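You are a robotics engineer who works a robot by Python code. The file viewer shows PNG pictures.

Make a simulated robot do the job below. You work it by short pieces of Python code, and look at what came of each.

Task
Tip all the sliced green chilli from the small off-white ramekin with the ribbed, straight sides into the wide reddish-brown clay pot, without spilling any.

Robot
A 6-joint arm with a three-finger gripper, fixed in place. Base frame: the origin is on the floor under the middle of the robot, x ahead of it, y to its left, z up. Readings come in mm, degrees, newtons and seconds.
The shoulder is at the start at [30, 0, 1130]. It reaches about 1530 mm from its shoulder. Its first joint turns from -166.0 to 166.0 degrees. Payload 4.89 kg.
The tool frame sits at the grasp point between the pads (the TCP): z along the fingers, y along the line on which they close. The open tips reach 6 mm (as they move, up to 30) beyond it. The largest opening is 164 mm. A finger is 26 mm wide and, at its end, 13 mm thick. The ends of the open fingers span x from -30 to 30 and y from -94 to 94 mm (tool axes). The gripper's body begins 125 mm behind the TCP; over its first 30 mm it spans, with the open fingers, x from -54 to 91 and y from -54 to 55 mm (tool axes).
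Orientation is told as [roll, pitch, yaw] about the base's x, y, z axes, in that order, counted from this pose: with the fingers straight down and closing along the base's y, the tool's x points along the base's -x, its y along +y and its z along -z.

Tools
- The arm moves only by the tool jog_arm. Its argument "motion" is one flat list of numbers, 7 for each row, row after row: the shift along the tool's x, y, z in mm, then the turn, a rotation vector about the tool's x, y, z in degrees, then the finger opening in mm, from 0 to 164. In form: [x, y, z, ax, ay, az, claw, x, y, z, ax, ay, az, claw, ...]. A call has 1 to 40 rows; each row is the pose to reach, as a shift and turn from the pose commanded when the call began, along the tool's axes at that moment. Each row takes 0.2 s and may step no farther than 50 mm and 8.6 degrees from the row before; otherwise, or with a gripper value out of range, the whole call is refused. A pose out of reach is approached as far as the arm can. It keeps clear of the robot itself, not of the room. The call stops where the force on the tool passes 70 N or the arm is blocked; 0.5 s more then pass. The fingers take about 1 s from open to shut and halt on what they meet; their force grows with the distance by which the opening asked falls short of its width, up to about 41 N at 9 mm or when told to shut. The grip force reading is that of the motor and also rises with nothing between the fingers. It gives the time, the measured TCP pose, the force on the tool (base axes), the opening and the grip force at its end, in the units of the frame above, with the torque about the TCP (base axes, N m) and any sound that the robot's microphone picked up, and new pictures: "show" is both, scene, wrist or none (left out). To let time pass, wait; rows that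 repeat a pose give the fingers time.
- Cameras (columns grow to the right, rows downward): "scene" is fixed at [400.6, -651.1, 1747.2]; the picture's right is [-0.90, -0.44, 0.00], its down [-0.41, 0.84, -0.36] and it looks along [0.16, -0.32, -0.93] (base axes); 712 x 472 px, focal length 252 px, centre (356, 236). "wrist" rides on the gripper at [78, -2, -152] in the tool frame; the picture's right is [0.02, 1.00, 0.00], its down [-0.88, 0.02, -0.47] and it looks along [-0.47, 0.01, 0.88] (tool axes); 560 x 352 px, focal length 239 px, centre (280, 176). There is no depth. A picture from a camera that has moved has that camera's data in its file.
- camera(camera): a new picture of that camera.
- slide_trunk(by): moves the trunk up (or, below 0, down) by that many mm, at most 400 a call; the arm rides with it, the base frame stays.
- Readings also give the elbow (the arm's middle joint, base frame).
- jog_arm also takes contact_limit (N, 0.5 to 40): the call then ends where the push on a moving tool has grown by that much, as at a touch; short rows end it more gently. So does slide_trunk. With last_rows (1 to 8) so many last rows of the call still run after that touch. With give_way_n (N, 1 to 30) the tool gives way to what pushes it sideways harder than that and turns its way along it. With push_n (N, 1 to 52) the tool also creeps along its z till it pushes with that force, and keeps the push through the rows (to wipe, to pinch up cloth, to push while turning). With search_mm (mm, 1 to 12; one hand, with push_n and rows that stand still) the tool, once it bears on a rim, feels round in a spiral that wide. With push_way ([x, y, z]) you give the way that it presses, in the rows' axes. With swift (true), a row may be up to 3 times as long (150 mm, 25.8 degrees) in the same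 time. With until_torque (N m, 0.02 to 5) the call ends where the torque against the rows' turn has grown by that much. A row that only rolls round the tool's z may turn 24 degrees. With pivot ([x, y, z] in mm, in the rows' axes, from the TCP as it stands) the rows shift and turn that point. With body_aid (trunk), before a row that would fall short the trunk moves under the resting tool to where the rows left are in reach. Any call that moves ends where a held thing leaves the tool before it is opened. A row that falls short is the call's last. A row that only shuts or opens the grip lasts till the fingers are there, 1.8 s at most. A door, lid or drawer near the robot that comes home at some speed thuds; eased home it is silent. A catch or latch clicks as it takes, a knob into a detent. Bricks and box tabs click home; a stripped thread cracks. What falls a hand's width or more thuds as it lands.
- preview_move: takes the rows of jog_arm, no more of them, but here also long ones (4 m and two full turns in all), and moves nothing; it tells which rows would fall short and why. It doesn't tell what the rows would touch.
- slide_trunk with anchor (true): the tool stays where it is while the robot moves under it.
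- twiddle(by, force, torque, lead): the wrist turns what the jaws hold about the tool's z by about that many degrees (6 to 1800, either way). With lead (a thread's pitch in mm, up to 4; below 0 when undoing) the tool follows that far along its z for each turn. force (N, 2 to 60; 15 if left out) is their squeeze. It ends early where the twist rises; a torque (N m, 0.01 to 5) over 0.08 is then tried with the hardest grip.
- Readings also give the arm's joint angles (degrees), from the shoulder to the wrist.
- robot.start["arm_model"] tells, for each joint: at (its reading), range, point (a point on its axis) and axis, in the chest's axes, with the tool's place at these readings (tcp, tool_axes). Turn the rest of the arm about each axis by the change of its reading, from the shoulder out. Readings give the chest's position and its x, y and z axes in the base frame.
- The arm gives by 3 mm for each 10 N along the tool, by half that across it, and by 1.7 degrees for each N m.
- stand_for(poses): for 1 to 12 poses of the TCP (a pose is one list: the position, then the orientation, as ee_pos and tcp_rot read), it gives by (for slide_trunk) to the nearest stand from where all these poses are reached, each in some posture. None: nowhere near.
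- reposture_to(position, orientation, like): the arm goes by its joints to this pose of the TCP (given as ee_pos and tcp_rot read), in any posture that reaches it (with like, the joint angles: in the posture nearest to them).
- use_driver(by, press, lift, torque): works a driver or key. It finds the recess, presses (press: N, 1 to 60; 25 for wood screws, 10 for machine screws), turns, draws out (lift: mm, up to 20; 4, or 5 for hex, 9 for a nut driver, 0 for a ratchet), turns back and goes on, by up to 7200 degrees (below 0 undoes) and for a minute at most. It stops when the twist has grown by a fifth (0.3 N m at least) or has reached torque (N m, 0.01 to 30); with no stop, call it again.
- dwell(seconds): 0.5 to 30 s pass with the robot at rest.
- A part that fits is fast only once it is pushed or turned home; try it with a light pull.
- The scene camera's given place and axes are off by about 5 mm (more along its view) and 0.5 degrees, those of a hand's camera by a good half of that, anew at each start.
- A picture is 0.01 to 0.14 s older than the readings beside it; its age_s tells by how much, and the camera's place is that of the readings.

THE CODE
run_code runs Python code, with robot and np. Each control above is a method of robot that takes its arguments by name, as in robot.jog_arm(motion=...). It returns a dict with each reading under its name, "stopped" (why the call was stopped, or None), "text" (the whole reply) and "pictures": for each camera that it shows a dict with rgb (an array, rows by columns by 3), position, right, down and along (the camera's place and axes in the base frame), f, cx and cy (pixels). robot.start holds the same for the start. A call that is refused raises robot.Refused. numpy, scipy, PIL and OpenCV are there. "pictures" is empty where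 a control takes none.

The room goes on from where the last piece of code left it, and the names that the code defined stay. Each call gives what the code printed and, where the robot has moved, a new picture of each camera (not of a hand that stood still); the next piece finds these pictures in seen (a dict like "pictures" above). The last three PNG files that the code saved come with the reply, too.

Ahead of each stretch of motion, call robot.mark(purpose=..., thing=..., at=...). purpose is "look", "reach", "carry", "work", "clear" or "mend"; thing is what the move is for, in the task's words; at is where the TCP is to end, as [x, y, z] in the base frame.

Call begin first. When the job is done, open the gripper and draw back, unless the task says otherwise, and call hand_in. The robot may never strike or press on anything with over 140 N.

Request:
begin()

```text
The code runs in /workdir/runs/start0.
time_s: 0.0
ee_pos: [106.3, -678.8, 1320.6]
tcp_rot: [0.0, 0.0, 0.0]
wrist_force: [0.5, 0.5, -0.8]
wrist_torque: [0.0, 0.0, 0.0]
opening: 163.7
grip_force: 0.0
joint angles: [83.6, 4.5, 0.0, 100.9, 0.0, 90.0, -83.6]
elbow: [34.7, -46.7, 1720.0]
trunk travel left (down, up): [-177.0, 213.0]
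chest position: [-0.3, -0.6, 1130.5]
chest axes: [[1.0, 0.0002, 0.0], [-0.0002, 1.0, 0.0], [0.0, 0.0, 1.0]]
at 0 s; pictures: scene, wrist
```

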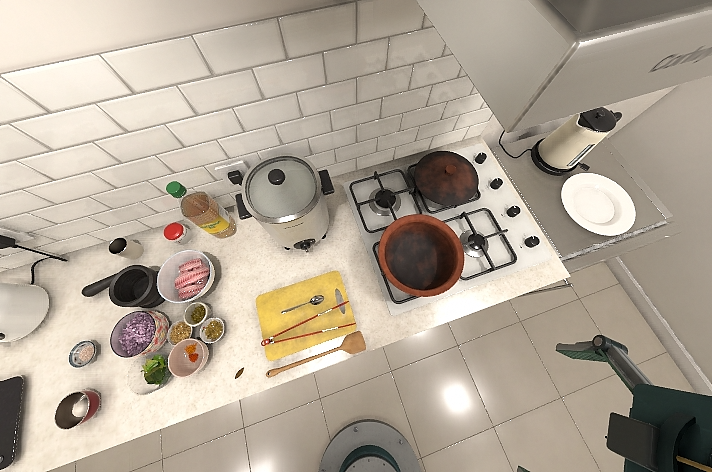

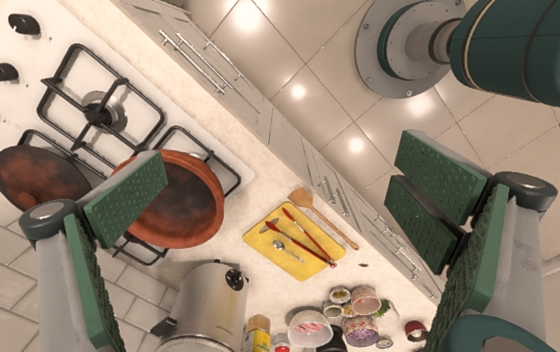

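```python
from PIL import Image
import numpy as np
s=robot.start
print(s.keys())
print(s['arm_model'])
for k,v in s['pictures'].items():
    print(k,{a:b for a,b in v.items() if a!='rgb'}, v['rgb'].shape)
def crop(p,box,sc,name):
    im=Image.fromarray(p['rgb']).crop(box)
    im=im.resize((im.width*sc,im.height*sc),Image.BICUBIC); im.save(name)
P=s['pictures']
crop(P['scene'],(100,240,260,400),6,'a.png')
crop(P['wrist'],(270,260,450,352),6,'b.png')
crop(P['scene'],(340,130,560,330),5,'c.png')
```

```text
dict_keys(['stopped', 'text', 'time_s', 'ee_pos', 'tcp_rot', 'wrist_force', 'wrist_torque', 'opening', 'grip_force', 'joint angles', 'elbow', 'trunk travel left (down, up)', 'chest position', 'chest axes', 'pictures', 'arm_model'])
{'at': [83.6, 4.46, 0.0, 100.89, 0.0, 90.0, -83.61], 'range': [[-164.0, 164.0], [-52.0, 84.0], [0.0, 0.0], [28.0, 167.0], [-164.0, 164.0], [-115.0, 115.0], [-172.0, 172.0]], 'point': [[30.0, 0.0, -178.0], [30.0, 0.0, 0.0], [31.5, -13.7, 177.3], [35.1, -45.8, 591.0], [95.0, -579.8, 487.6], [106.2, -679.1, 487.6], [106.2, -679.1, 422.6]], 'axis': [[0.0, 0.0, -1.0], [0.0, 0.0, 0.0], [0.0, 0.0, 0.0], [0.0, 0.0, 0.0], [0.1115, -0.9938, 0.0], [0.9938, 0.1115, -0.0001], [-0.0001, 0.0, -1.0]], 'slides': [False, False, False, False, False, False, False], 'tcp': [106.2, -679.2, 190.6], 'tool_axes': [[-1.0, -0.0002, 0.0001], [-0.0002, 1.0, 0.0], [-0.0001, 0.0, -1.0]]}
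scene {'position': array([ 400.6, -651.1, 1747.2]), 'right': array([-0.8985, -0.439 ,  0.    ]), 'down': array([-0.4103,  0.8397, -0.3557]), 'along': array([ 0.1562, -0.3196, -0.9346]), 'f': 252.2, 'cx': 356.0, 'cy': 236.0, 'age_s': 0.029} (472, 712, 3)
wrist {'position': array([  28.1, -680.6, 1472.3]), 'right': array([-2.230e-02,  9.998e-01,  2.000e-04]), 'down': array([0.8802, 0.0195, 0.4741]), 'along': array([ 0.4739,  0.0107, -0.8804]), 'f': 239.3, 'cx': 280.0, 'cy': 176.0, 'age_s': 0.055} (352, 560, 3)
at 0 s; pictures: a.png, b.png, c.png
```

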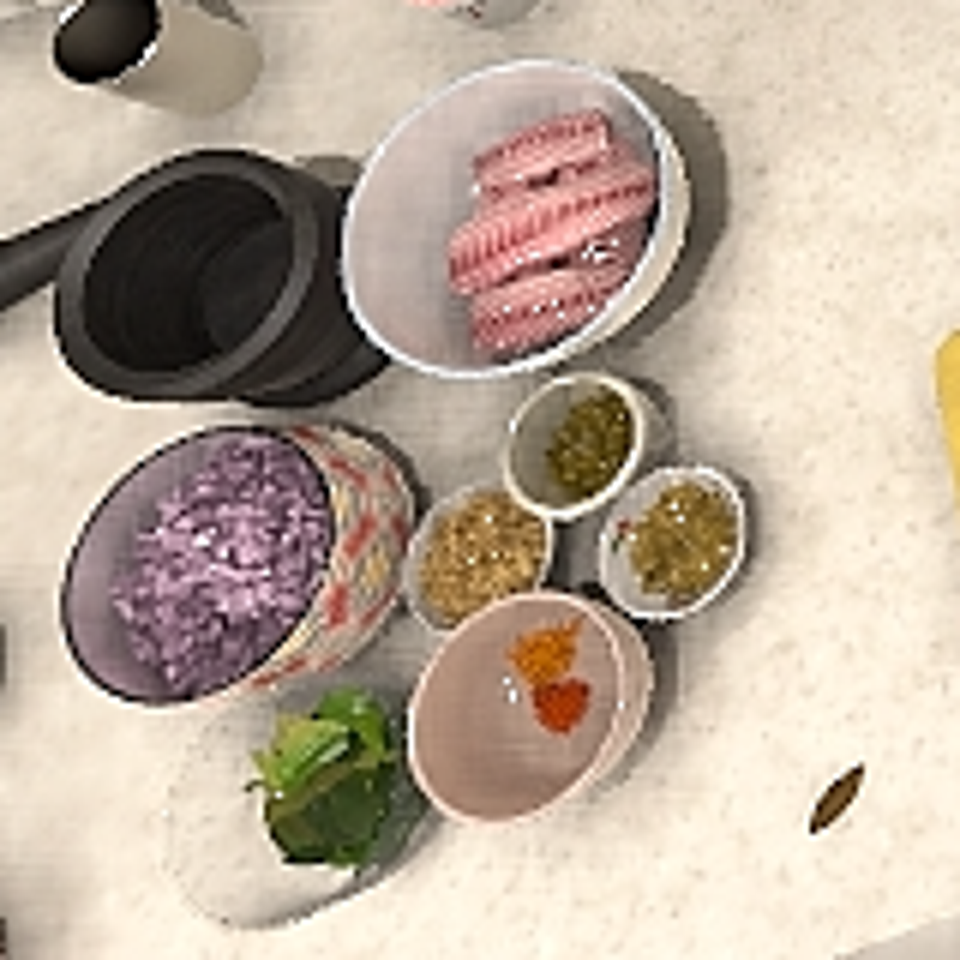

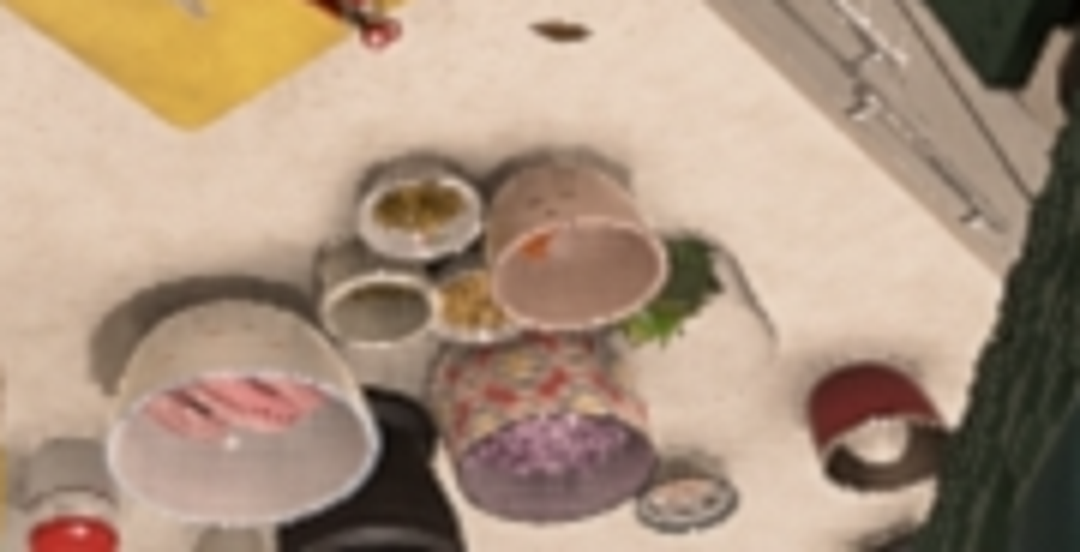

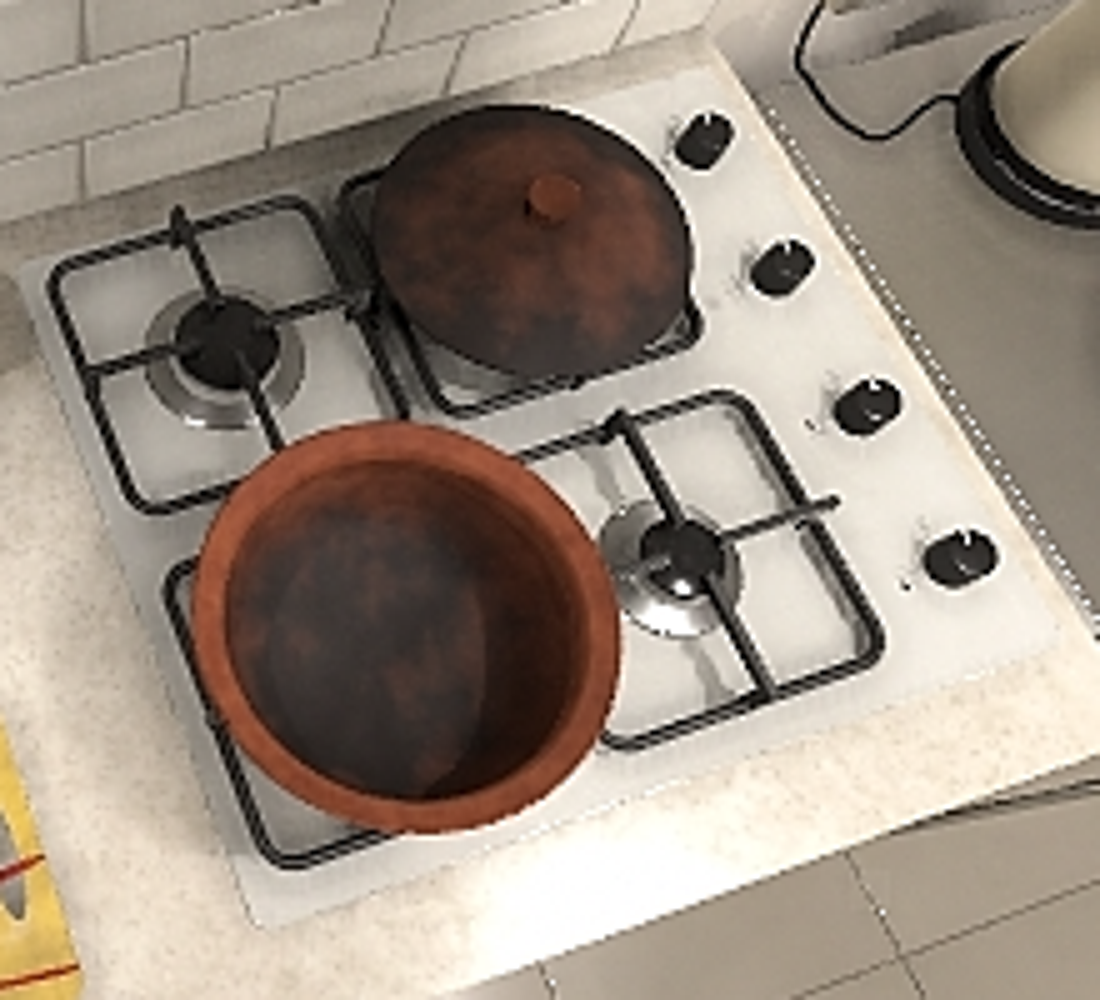

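```python
def ray(p,u,v):
    d=p['along']+p['right']*(u-p['cx'])/p['f']+p['down']*(v-p['cy'])/p['f']
    return np.array(p['position']),d/np.linalg.norm(d)
def tri(*obs):
    A=np.zeros((3,3));b=np.zeros(3);R=[]
    for p,u,v in obs:
        o,d=ray(p,u,v);M=np.eye(3)-np.outer(d,d);A+=M;b+=M@o;R.append((o,M))
    x=np.linalg.solve(A,b)
    return x.round(1),[round(float(np.linalg.norm(M@(x-o))),1) for o,M in R]
def onz(p,u,v,z):
    o,d=ray(p,u,v);return o+d*(z-o[2])/d[2]
def proj(p,X):
    d=np.atleast_2d(X)-p['position']
    z=d@p['along']
    return np.stack([p['cx']+p['f']*(d@p['right'])/z,p['cy']+p['f']*(d@p['down'])/z],-1)
S0=P['scene'];W0=P['wrist']
def sa(x,y): return (S0,100+x/6,240+y/6)
def wb(x,y): return (W0,270+x/6,260+y/6)
print('ramekin',tri(sa(574,446),wb(380,308)))
print('dish A',tri(sa(673,542),wb(420,215)))
print('pink',tri(sa(515,708),wb(580,272)))
print('fish',tri(sa(503,218),wb(243,448)))
print('onion',tri(sa(197,566),wb(555,465)))
print('leaf',tri(sa(836,798),wb(561,31)))
print('knob',tri((S0,340+960/5,130+560/5),(W0,25,23)))
print('burner',tri((S0,340+683/5,130+553/5),(W0,97,114)))
print('lidknob',tri((S0,340+553/5,130+198/5),(W0,26,199)))
print('spoon',tri((S0,317,299),(W0,278,245)))
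crop(W0,(0,100,280,300),4,'a.png')
crop(S0,(0,0,712,472),2,'b.png')
crop(W0,(0,0,560,352),2,'c.png')
```

```text
ramekin (array([ 860.1, -476.2,  945.5]), [5.9, 5.9])
dish A (array([ 793.6, -458.2,  931. ]), [5.7, 5.7])
pink (array([ 800.9, -372.5,  959.9]), [6.2, 6.2])
fish (array([ 943.7, -556.2,  981.3]), [6.6, 6.6])
onion (array([ 969.8, -359.6,  974.3]), [6.1, 6.1])
leaf (array([ 657.1, -395.4,  915. ]), [5.1, 5.1])
knob (array([   -2.8, -1158.8,   948.7]), [5.0, 5.0])
burner (array([  164.5, -1082.1,   948.9]), [4.7, 4.7])
lidknob (array([  340.4, -1250.4,  1024.9]), [5.4, 5.4])
spoon (array([ 552.8, -679.6,  936.8]), [4.7, 4.7])
at 0 s; pictures: a.png, b.png, c.png
```

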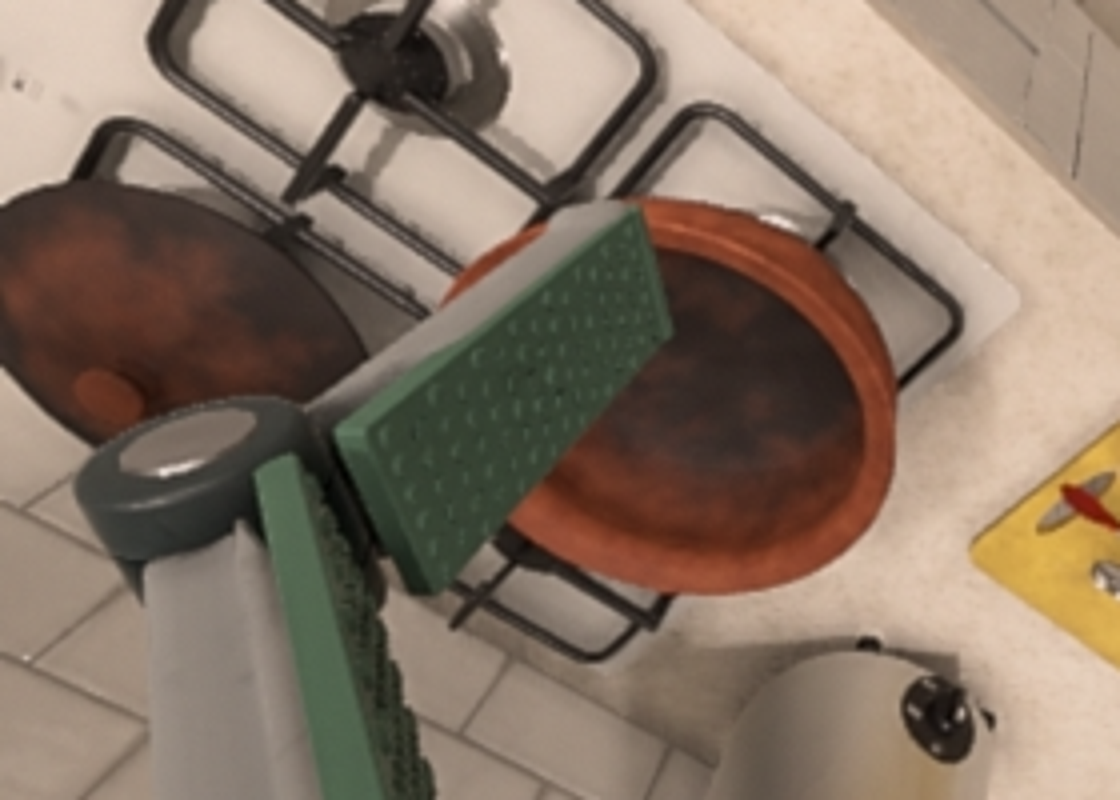

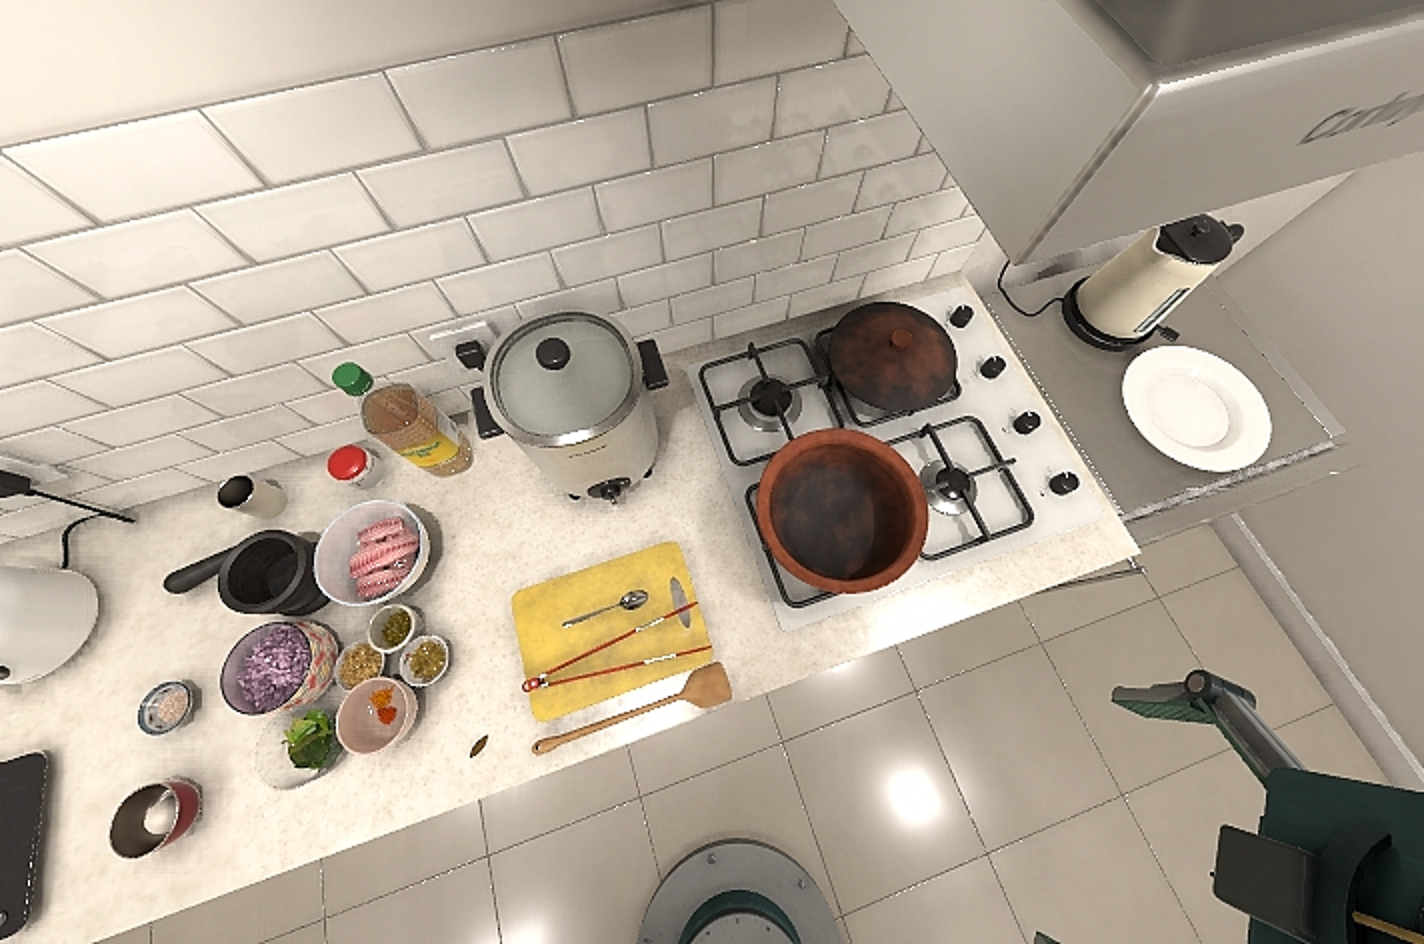

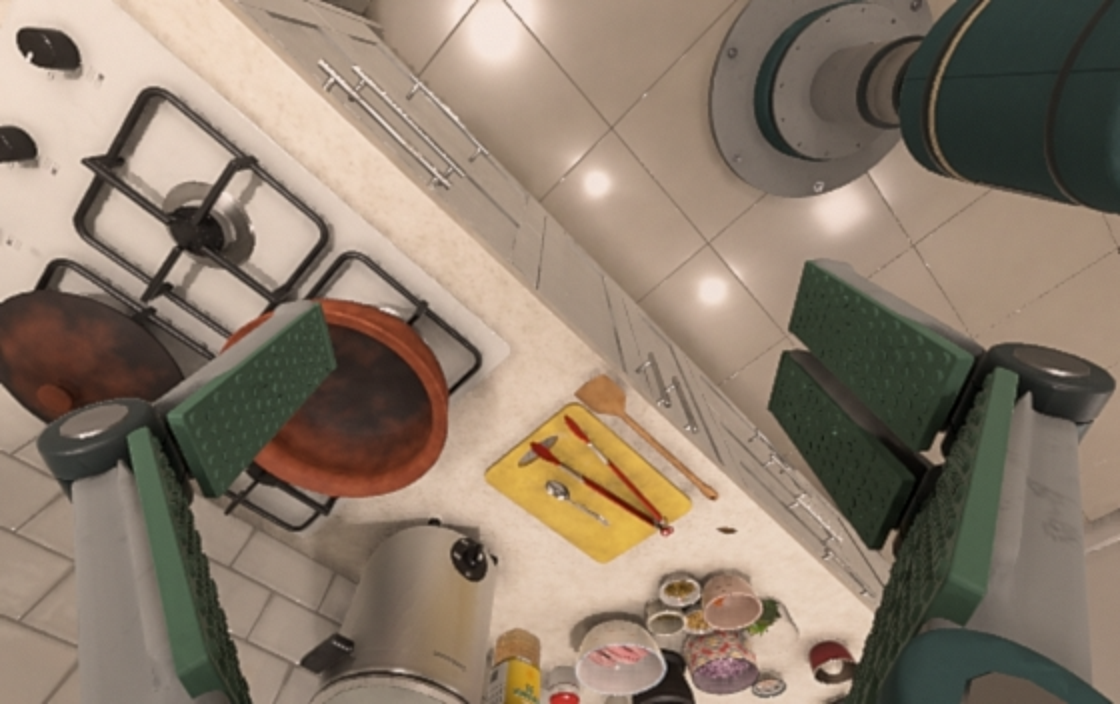

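```python
crop(S0,(160,290,240,360),12,'a.png')
crop(W0,(305,275,385,330),12,'b.png')
def circ(pts):
    pts=np.array(pts)[:,:2];A=np.c_[2*pts,np.ones(len(pts))];b=(pts**2).sum(1)
    x=np.linalg.lstsq(A,b,rcond=None)[0];r=np.sqrt(x[2]+x[0]**2+x[1]**2)
    return x[:2].round(1),round(r,1),np.round(np.linalg.norm(pts-x[:2],axis=1)-r,1)
def cs(pl,z): return circ([onz(*sa(x,y),z) for x,y in pl])
print('ram',cs([(503,465),(520,405),(590,371),(645,420),(620,490),(555,521)],945))
print('A',cs([(598,560),(620,495),(700,465),(747,520),(720,590),(655,620)],931))
print('B',cs([(405,580),(430,510),(495,483),(553,540),(445,632)],931))
print('pink',cs([(408,735),(450,630),(545,591),(620,670),(580,780),(480,826)],960))
print('fish',cs([(341,260),(400,120),(545,59),(668,190),(600,320),(450,379)],981))
for z in (1030,1050,1070):
  print('pot',z,circ([onz(S0,340+x/5,130+y/5,z) for x,y in [(191,615),(260,465),(400,420),(560,490),(621,630),(560,780),(430,833),(260,770)]]),
   circ([onz(W0,x/4,100+y/4,z) for x,y in [(893,450),(840,555),(720,594),(600,575),(520,530),(680,222),(780,265),(860,355)]]))
```

```text
ram (array([ 862. , -482.7]), np.float64(36.1), array([-1.3,  0.9, -0.1, -0.3, -0.1,  0.7]))
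A (array([ 795.4, -464.5]), np.float64(37.1), array([-0.5,  0.6, -0.4,  0.2, -0.1,  0.2]))
B (array([ 878.4, -415.5]), np.float64(36.1), array([-0.4,  1.1, -1.1,  0.5, -0.2]))
pink (array([ 803. , -379.7]), np.float64(49.5), array([-1.3,  0.7,  0.2, -0.5, -0.1,  0.9]))
fish (array([ 945.7, -565.5]), np.float64(82.0), array([-1.2,  0.6,  0.1, -0.1, -0.6,  1.2]))
pot 1030 (array([ 323.7, -933.3]), np.float64(127.6), array([-0.4, -1.6, -0.1,  2.3, -0.6, -1.8,  0. ,  2.1])) (array([ 349.4, -931.6]), np.float64(129.2), array([ 0.3,  0.9,  0. ,  0.6, -1.1,  0.6,  1.3, -2.8]))
pot 1050 (array([ 325.9, -925.5]), np.float64(124.0), array([-0.4, -1.5, -0.1,  2.2, -0.6, -1.7,  0. ,  2.1])) (array([ 334.9, -920.2]), np.float64(123.3), array([ 0.3,  0.8,  0. ,  0.6, -1. ,  0.6,  1.3, -2.6]))
pot 1070 (array([ 328. , -917.6]), np.float64(120.5), array([-0.4, -1.5, -0.1,  2.1, -0.6, -1.7,  0. ,  2. ])) (array([ 320.4, -908.9]), np.float64(117.5), array([ 0.3,  0.8,  0. ,  0.6, -1. ,  0.5,  1.2, -2.5]))
at 0 s; pictures: a.png, b.png
```

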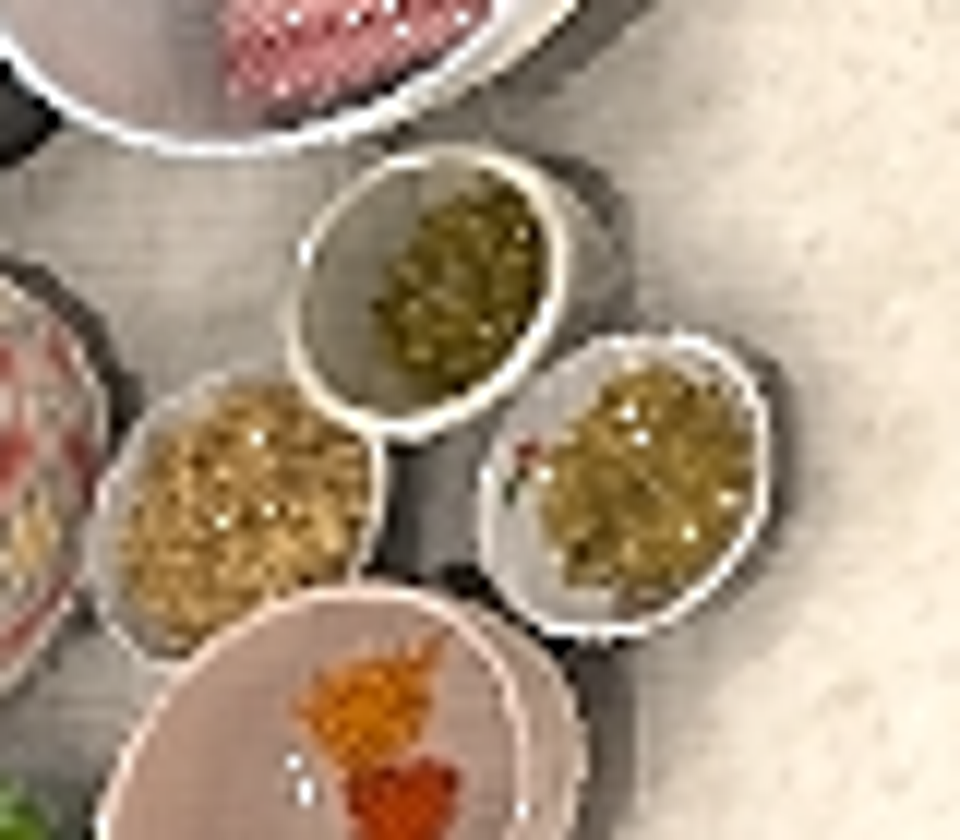

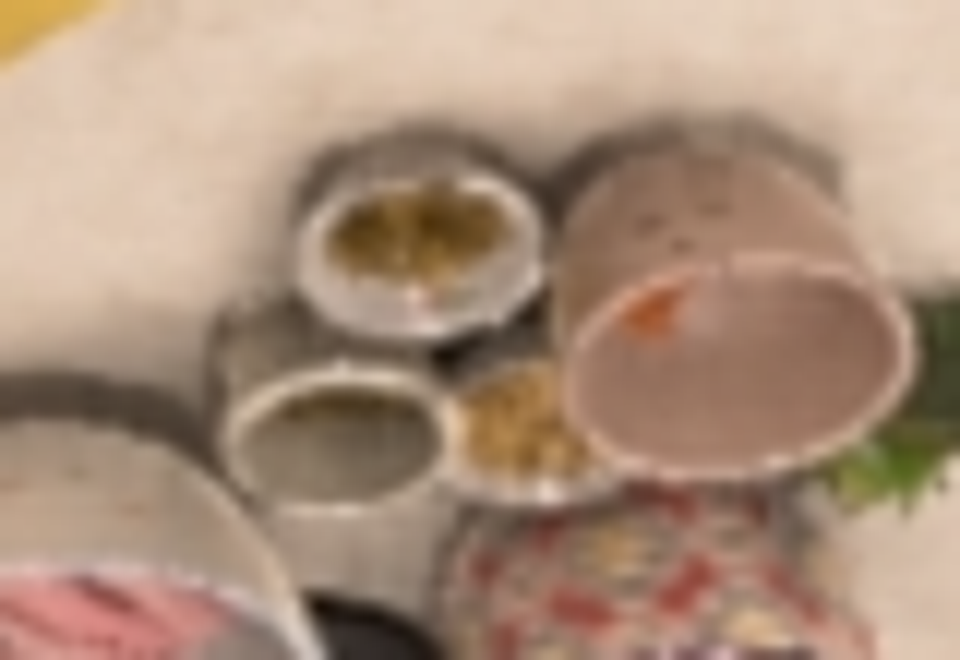

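```python
from scipy.spatial.transform import Rotation as Ro, Slerp
print('edge',onz(S0,50,470,905),onz(S0,570,276,905),'wall',onz(S0,160,226,905),onz(S0,481,135,905))
print('cooker lid',onz(S0,282,190,1150), 'handle',tri((S0,326,182),(W0,163,327)),'dial',tri((S0,305,245),(W0,235,279)))
R0=np.diag([-1.,1,-1])
def Rof(rpy): return Ro.from_euler('xyz',rpy,degrees=True).as_matrix()@R0
def rpy(R): return Ro.from_matrix(R@R0.T).as_euler('xyz',degrees=True)
Z=np.array([0,0,1.])
def rot(ax,d): ax=np.array(ax,float);return Ro.from_rotvec(ax/np.linalg.norm(ax)*np.radians(d)).as_matrix()
def Rg(h,th):
    a=np.array([np.cos(np.radians(h)),np.sin(np.radians(h)),0]);t=np.radians(th)
    z=a*np.sin(t)-Z*np.cos(t);x=a*np.cos(t)+Z*np.sin(t)
    return np.c_[x,np.cross(z,x),z]
def wrap(a): return (a+180)%360-180
def ik(p,R,prev=None,cz=1130.5):
    w=np.array(p)-297*R[:,2]-np.array([30,0,cz])
    h=np.arctan2(w[1],w[0]);r=np.hypot(w[0],w[1]);L1=592.8;L2=np.hypot(637.3,103.4)
    D=np.hypot(r,w[2]);al=np.arctan2(r,w[2])
    j2=al-np.arccos((L1**2+D**2-L2**2)/(2*L1*D))
    e=np.array([L1*np.sin(j2),L1*np.cos(j2)])
    pit=np.arctan2(-(w[2]-e[1]),r-e[0])-np.arctan2(103.4,637.3)
    a=np.array([np.cos(h),np.sin(h),0]);f=a*np.cos(pit)-Z*np.sin(pit);l=np.cross(Z,a);u=np.cross(f,l)
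    F=np.c_[f,l,u]
    T0=np.c_[[0,0,-1.],[0,1,0],[1,0,0]]
    M=F.T@R@T0.T
    q=Ro.from_matrix(M).as_euler('XYX',degrees=True)
    c=[q,np.array([wrap(q[0]+180),-q[1],wrap(q[2]+180)])]
    if prev is not None:
        c=[prev[3:]+wrap(x-prev[3:]) for x in c]
        c.sort(key=lambda x:np.abs(x-prev[3:]).sum())
    return np.r_[-np.degrees(h),np.degrees(j2),np.degrees(pit)+100.89,c[0]]
np.set_printoptions(precision=1,suppress=True,linewidth=160)
q0=ik(s['ee_pos'],Rof(s['tcp_rot']));print(q0)
for h in(-45,-55,-65):
  for th in (30,45,55,65):
    print(h,th,ik([855,-470,950],Rg(h,th),q0))
```

```text
edge [977.11247723   9.63841335 905.        ] [ -169.87927907 -1126.09499174   905.        ] wall [1197.28337062 -661.82433212  905.        ] [  267.89809041 -1579.75157659   905.        ]
cooker lid [ 740.26998478 -887.27299583 1150.        ] handle (array([ 655.7, -968.4, 1123.6]), [6.9, 6.9]) dial (array([ 665.8, -811. ,  969.8]), [4.8, 4.8])
[ 83.6   4.4 100.9   0.   90.  -83.6]
-45 30 [  26.9   32.6  132.6  -17.7   30.8 -148.8]
-45 45 [  25.4   31.7  139.   -58.6   16.1 -108.4]
-45 55 [  24.5   32.7  143.7 -109.4   17.7  -57.7]
-45 65 [  23.8   35.   148.5 -135.9   28.1  -31.1]
-55 30 [  25.2   33.4  132.1  -25.7   35.  -132.1]
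-55 45 [ 22.9  32.8 138.2 -62.1  25.1 -96.4]
-55 55 [ 21.6  33.9 142.7 -93.6  26.9 -65.2]
-55 65 [  20.4   36.3  147.3 -115.8   34.9  -43.2]
-65 30 [  23.8   34.5  131.3  -30.6   40.3 -118.5]
-65 45 [ 20.8  34.3 137.1 -61.2  34.2 -89.1]
-65 55 [ 19.1  35.7 141.3 -83.4  36.3 -67.5]
-65 65 [  17.6   38.1  145.6 -101.1   42.8  -50.4]
at 0 s; pictures: none, as the robot has not moved
```

```python
cmd=dict(p=np.array(s['ee_pos'],float),R=Rof(s['tcp_rot']),c=164.)
def rows(poses):
    out=[]
    for p,R,c in poses:
        out+=list(cmd['R'].T@(np.array(p)-cmd['p']))+list(np.degrees(Ro.from_matrix(cmd['R'].T@R).as_rotvec()))+[c]
    return [float(x) for x in out]
def ease(n,a=0.3):
    t=np.arange(1,n+1)/n;v=1/(1-a)
    return np.where(t<a,v*t*t/(2*a),np.where(t>1-a,1-v*(1-t)**2/(2*a),v*(t-a/2)))
def line(p,R,c,ds=45,da=7.5,nmin=3,frm=None):
    p0,Ra,c0=frm if frm else (cmd['p'],cmd['R'],cmd['c'])
    rv=Ro.from_matrix(R@Ra.T).as_rotvec()
    n=max(nmin,int(np.ceil(max(np.linalg.norm(np.array(p)-p0)/ds,np.degrees(np.linalg.norm(rv))/da)/0.7)))
    return [(p0+(np.array(p)-p0)*u,Ro.from_rotvec(rv*u).as_matrix()@Ra,c0+(c-c0)*u) for u in ease(n)]
def run(poses,**k):
    global last
    last=r=robot.jog_arm(motion=rows(poses),**k)
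    if r['stopped'] is None: cmd.update(p=np.array(poses[-1][0],float),R=poses[-1][1],c=poses[-1][2])
    else: cmd.update(p=np.array(r['ee_pos'],float),R=Rof(r['tcp_rot']))
    print(r['text']);print('cmd',cmd['p'],rpy(cmd['R']))
    return r
def joints(poses,q,step=1):
    for i,(p,R,c) in enumerate(poses):
        q=ik(p,R,q)
        if i%step==0 or i==len(poses)-1: print(i,np.array(p),q)
    return q
H1=line([700,-490,1130],Rg(-55,38),100)
q=joints(H1,q0,2)
print(robot.preview_move(motion=rows(H1))['text'])
q=ik([853,-471,958],Rg(-45,45),q);print(q)
for hh in(-120,-140):
  qq=q
  print('heading',hh)
  qq=joints(line([340,-900,1130],Rg(hh,45),0,frm=(np.array([830,-450,1080.]),Rg(-45,45),0)),qq,3)
  qq=joints([([330,-910,1120],Rg(hh,45-f),0) for f in range(0,141,10)],qq,2)
```

```text
0 [ 108.6 -678.1 1319.9] [ 83.3   4.3 101.   -0.1  89.7 -83.8]
2 [ 126.7 -672.3 1314.1] [ 81.4   3.5 101.6  -0.9  88.  -85.5]
4 [ 162.8 -660.8 1302.4] [ 77.5   2.1 102.8  -2.5  84.5 -88.8]
6 [ 217.1 -643.6 1285. ] [ 71.6   0.4 104.6  -5.   79.2 -93.3]
8 [ 284.4 -622.2 1263.4] [ 64.3  -0.9 107.1  -8.2  72.7 -98.7]
10 [ 352.3 -600.6 1241.6] [  57.2   -1.1  109.7  -11.6   66.2 -103.8]
12 [ 420.1 -579.  1219.9] [  50.5   -0.4  112.6  -15.2   59.8 -109.1]
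14 [ 488.  -557.4 1198.1] [  44.5    1.2  115.6  -18.7   53.3 -114.7]
16 [ 555.8 -535.9 1176.3] [  39.3    3.7  118.6  -22.    46.9 -120.9]
18 [ 618.6 -515.9 1156.1] [  35.3    6.7  121.3  -24.6   41.1 -127.5]
20 [ 663.8 -501.5 1141.6] [  32.8    9.1  123.   -26.    37.1 -133.1]
22 [ 691.  -492.9 1132.9] [  31.5   10.7  124.   -26.5   34.7 -136.9]
24 [ 700. -490. 1130.] [  31.    11.3  124.3  -26.6   34.  -138.2]
every row is in reach
[  25.6   31.   138.5  -56.8   16.3 -110.3]
heading -120
0 [ 827.6 -452.2 1080.2] [  25.    20.4  129.5  -39.    23.  -128.5]
3 [ 791.4 -485.4 1083.9] [  27.1   19.4  129.5  -42.5   25.  -123. ]
6 [ 712.3 -558.1 1092. ] [  32.3   17.9  129.1  -47.1   29.5 -114. ]
9 [ 616.8 -645.8 1101.8] [  39.1   17.6  128.1  -49.6   35.3 -106.9]
12 [ 521.4 -733.4 1111.5] [  46.3   19.1  126.5  -50.1   41.4 -102. ]
15 [ 426.8 -820.3 1121.1] [ 53.6  22.4 124.2 -49.6  48.  -98.4]
18 [ 361.7 -880.1 1127.8] [ 58.4  25.6 122.1 -48.9  52.9 -96.5]
21 [ 340. -900. 1130.] [ 60.   26.9 121.3 -48.6  54.7 -95.9]
0 [ 330 -910 1120] [ 60.9  27.7 121.9 -48.9  53.6 -96.1]
2 [ 330 -910 1120] [  65.6   29.1  115.4  -22.8   62.3 -117.3]
4 [ 330 -910 1120] [  70.6   33.8  110.4   -3.9   77.3 -129.8]
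6 [ 330 -910 1120] [  75.    40.9  107.1   10.6   94.5 -135.2]
8 [ 330 -910 1120] [  78.5   49.6  105.2   24.1  111.5 -134.8]
10 [ 330 -910 1120] [  81.    58.7  105.    39.9  126.4 -128.6]
12 [ 330 -910 1120] [  82.3   66.9  106.6   60.5  137.3 -116.3]
14 [ 330 -910 1120] [ 82.6  72.8 110.8  85.2 142.6 -99.8]
heading -140
0 [ 827.6 -452.2 1080.2] [  24.9   20.4  129.5  -39.2   23.1 -128.3]
3 [ 791.4 -485.4 1083.9] [  26.7   19.6  129.4  -44.1   26.2 -120.2]
6 [ 712.3 -558.1 1092. ] [  31.1   18.7  128.8  -49.7   33.7 -107.7]
9 [ 616.8 -645.8 1101.8] [ 37.3  19.4 127.5 -51.5  43.  -98.2]
12 [ 521.4 -733.4 1111.5] [ 44.2  22.1 125.4 -50.9  52.5 -91.6]
15 [ 426.8 -820.3 1121.1] [ 51.6  26.8 122.3 -49.3  62.3 -86.8]
18 [ 361.7 -880.1 1127.8] [ 56.7  31.1 119.4 -47.9  69.5 -84. ]
21 [ 340. -900. 1130.] [ 58.4  32.8 118.3 -47.4  72.  -83.2]
0 [ 330 -910 1120] [ 59.3  33.5 118.8 -47.6  71.  -83.3]
2 [ 330 -910 1120] [ 64.5  32.7 113.5 -25.4  72.5 -97.7]
4 [ 330 -910 1120] [  70.3   34.5  110.    -4.8   79.2 -109.5]
6 [ 330 -910 1120] [  75.9   38.7  108.4   13.5   89.2 -116.9]
8 [ 330 -910 1120] [  80.6   44.6  108.7   30.1  100.2 -119.9]
10 [ 330 -910 1120] [  83.9   51.2  110.8   46.6  110.6 -119.1]
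12 [ 330 -910 1120] [  85.8   57.8  114.4   63.9  119.3 -115.3]
14 [ 330 -910 1120] [  86.2   63.6  119.4   82.6  125.8 -109.2]
at 0 s; pictures: scene, wrist
```

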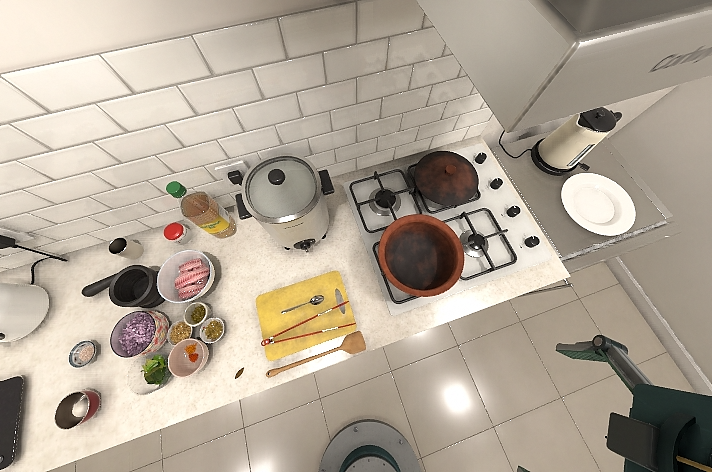

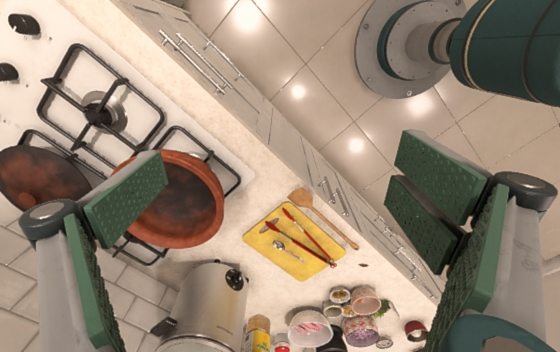

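```python
robot.mark(purpose="reach",thing="small off-white ribbed ramekin of sliced green chilli",at=[853,-471,958])
H1=line([735,-485,1105],Rg(-52,40),96)
r=run(H1,show='both');W1=r['pictures']['wrist'];S1=r['pictures']['scene']
crop(W1,(0,0,560,352),3,'a.png')
```

```text
time_s: 5.8
ee_pos: [733.8, -485.5, 1104.1]
tcp_rot: [-0.2, 40.2, 127.6]
wrist_force: [-0.7, -0.6, -0.5]
wrist_torque: [0.01, -0.03, 0.02]
opening: 95.6
grip_force: 0.1
joint angles: [29.6, 16.6, 0.0, 132.1, -17.8, 53.4, -151.5]
elbow: [174.9, -84.4, 1695.9]
joints allow a turn about the tool's z of: [320.0, -20.0]
trunk travel left (down, up): [-177.0, 213.0]
chest position: [-0.3, -0.7, 1130.5]
chest axes: [[1.0, 0.0, 0.0], [0.0, 1.0, 0.0001], [0.0, -0.0001, 1.0]]
cmd [ 735. -485. 1105.] [  0.  40. 128.]
at 6 s; pictures: scene, wrist, a.png
```

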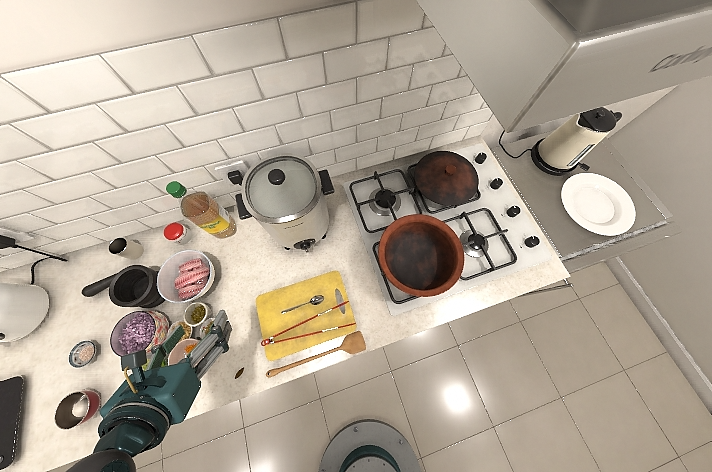

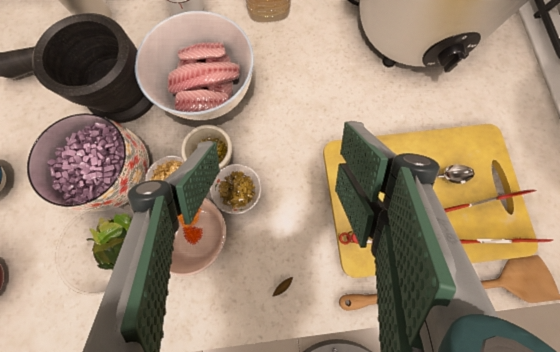

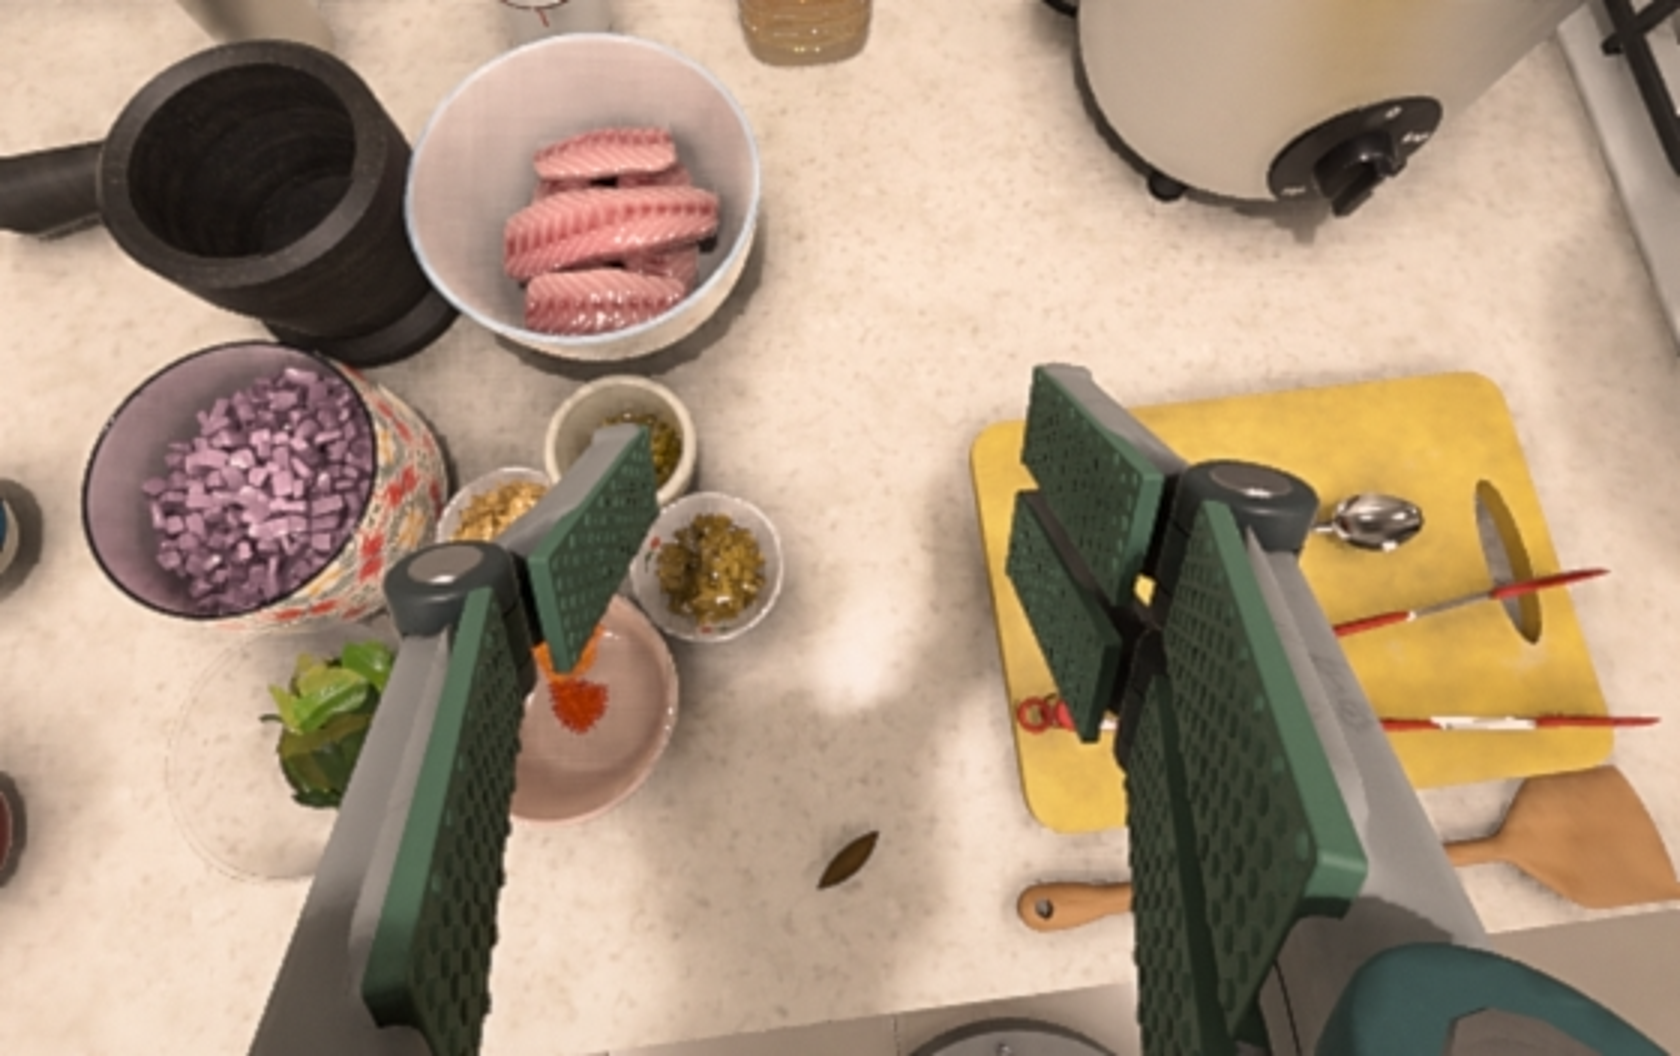

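```python
def ik(p,R,prev=None,cz=1130.5):
    w=np.array(p)-297*R[:,2]-np.array([30,0,cz])
    h=np.arctan2(w[1],w[0]);r=np.hypot(w[0],w[1])-100;L1=592.8;L2=547.2
    D=np.hypot(r,w[2]);al=np.arctan2(r,w[2])
    j2=al-np.arccos((L1**2+D**2-L2**2)/(2*L1*D))
    e=np.array([L1*np.sin(j2),L1*np.cos(j2)])
    j4=np.arctan2(r-e[0],w[2]-e[1])
    a=np.array([np.cos(h),np.sin(h),0]);F=np.c_[a,np.cross(Z,a),Z]
    T0=np.c_[[0,0,-1.],[0,1,0],[1,0,0]]
    q=Ro.from_matrix(F.T@R@T0.T).as_euler('XYX',degrees=True)
    c=[q,np.array([wrap(q[0]+180),-q[1],wrap(q[2]+180)])]
    if prev is not None:
        c=[prev[3:]+wrap(x-prev[3:]) for x in c]
        c.sort(key=lambda x:np.abs(x-prev[3:]).sum())
    return np.r_[-np.degrees(h),np.degrees(j2),np.degrees(j4),c[0]]
np.set_printoptions(precision=1,suppress=True,linewidth=160)
q1=ik(r['ee_pos'],Rof(r['tcp_rot']),q0);print(q1)
for h in(-40,-45,-55,-65):
  for th in (35,45,55):
    print(h,th,ik([855,-470,955],Rg(h,th),q1))
crop(W1,(135,105,275,225),8,'a.png')
def w3(x,y): return (W1,x/3,y/3)
print('leaf',tri(wb(561,31),w3(848,860)),tri(sa(836,798),w3(848,860)))
print('ram',tri(wb(380,308),w3(619,447)),tri(sa(574,446),w3(619,447)))
print('A',tri(wb(420,215),w3(707,566)),tri(sa(673,542),w3(707,566)))
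```

```text
[  29.7   16.6  132.2  -17.8   53.4 -151.4]
-40 35 [  27.4   34.3  140.4   -8.7   56.  -164.8]
-40 45 [  26.8   34.7  145.9  -12.9   46.5 -161.6]
-40 55 [  26.2   36.5  151.7  -18.9   37.3 -156.7]
-45 35 [  26.4   34.6  140.2  -12.6   57.1 -157.7]
-45 45 [  25.4   35.   145.6  -18.5   48.2 -153.3]
-45 55 [  24.5   36.8  151.3  -26.5   39.9 -146.9]
-55 35 [  24.4   35.4  139.4  -19.6   60.4 -144.2]
-55 45 [  22.9   35.9  144.5  -28.    53.2 -138.4]
-55 55 [  21.6   37.8  150.   -38.2   46.9 -131. ]
-65 35 [  22.7   36.5  138.3  -25.2   64.9 -132. ]
-65 45 [  20.8   37.2  143.1  -34.9   59.5 -126. ]
-65 55 [  19.1   39.2  148.1  -45.7   55.3 -119. ]
leaf (array([ 655.2, -392.7,  916.7]), [1.6, 1.6]) (array([ 656.7, -397.6,  917. ]), [3.4, 3.4])
ram (array([ 856.7, -472.2,  948.1]), [1.3, 1.3]) (array([ 872. , -476.2,  921.1]), [2.6, 2.6])
A (array([ 791. , -455. ,  933.4]), [1.9, 1.9]) (array([ 797.2, -459.2,  920.1]), [3.3, 3.3])
at 6 s; pictures: a.png
```

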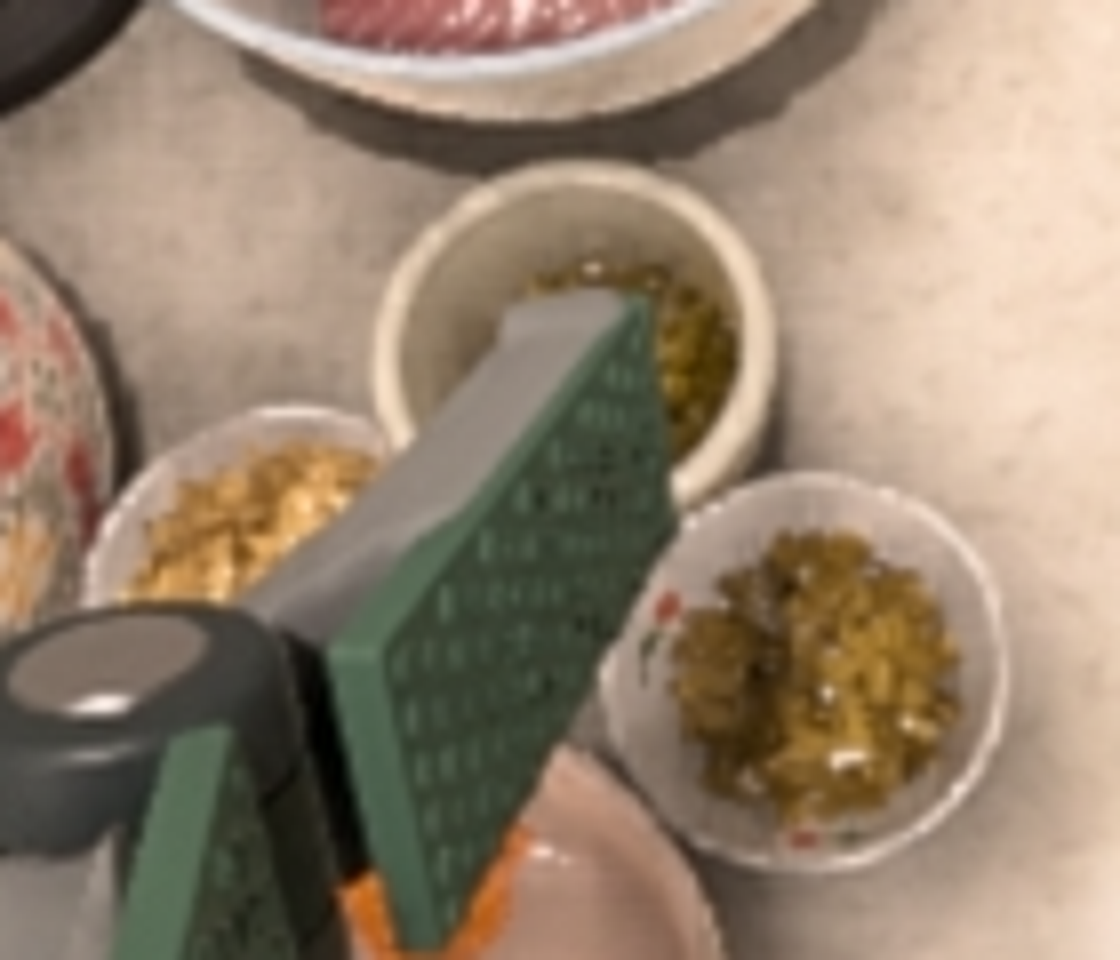

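```python
r=run(line([832,-448,1025],Rg(-45,45),96,ds=35),show='both');W2=r['pictures']['wrist'];S2=r['pictures']['scene']
crop(W2,(0,0,560,352),3,'a.png')
crop(W2,(190,90,370,250),7,'b.png')
```

```text
time_s: 7.6
ee_pos: [830.3, -450.8, 1026.6]
tcp_rot: [0.1, 44.8, 135.1]
wrist_force: [-0.5, -0.6, 0.7]
wrist_torque: [0.0, -0.02, -0.01]
opening: 95.6
grip_force: 0.1
joint angles: [24.8, 27.0, 0.0, 140.3, -19.1, 48.6, -152.5]
elbow: [273.7, -112.0, 1658.2]
joints allow a turn about the tool's z of: [320.0, -20.0]
trunk travel left (down, up): [-177.0, 213.0]
chest position: [-0.3, -0.7, 1130.6]
chest axes: [[1.0, 0.0, 0.0], [0.0, 1.0, 0.0001], [0.0, -0.0001, 1.0]]
cmd [ 832. -448. 1025.] [  0.  45. 135.]
at 8 s; pictures: scene, wrist, a.png, b.png
```

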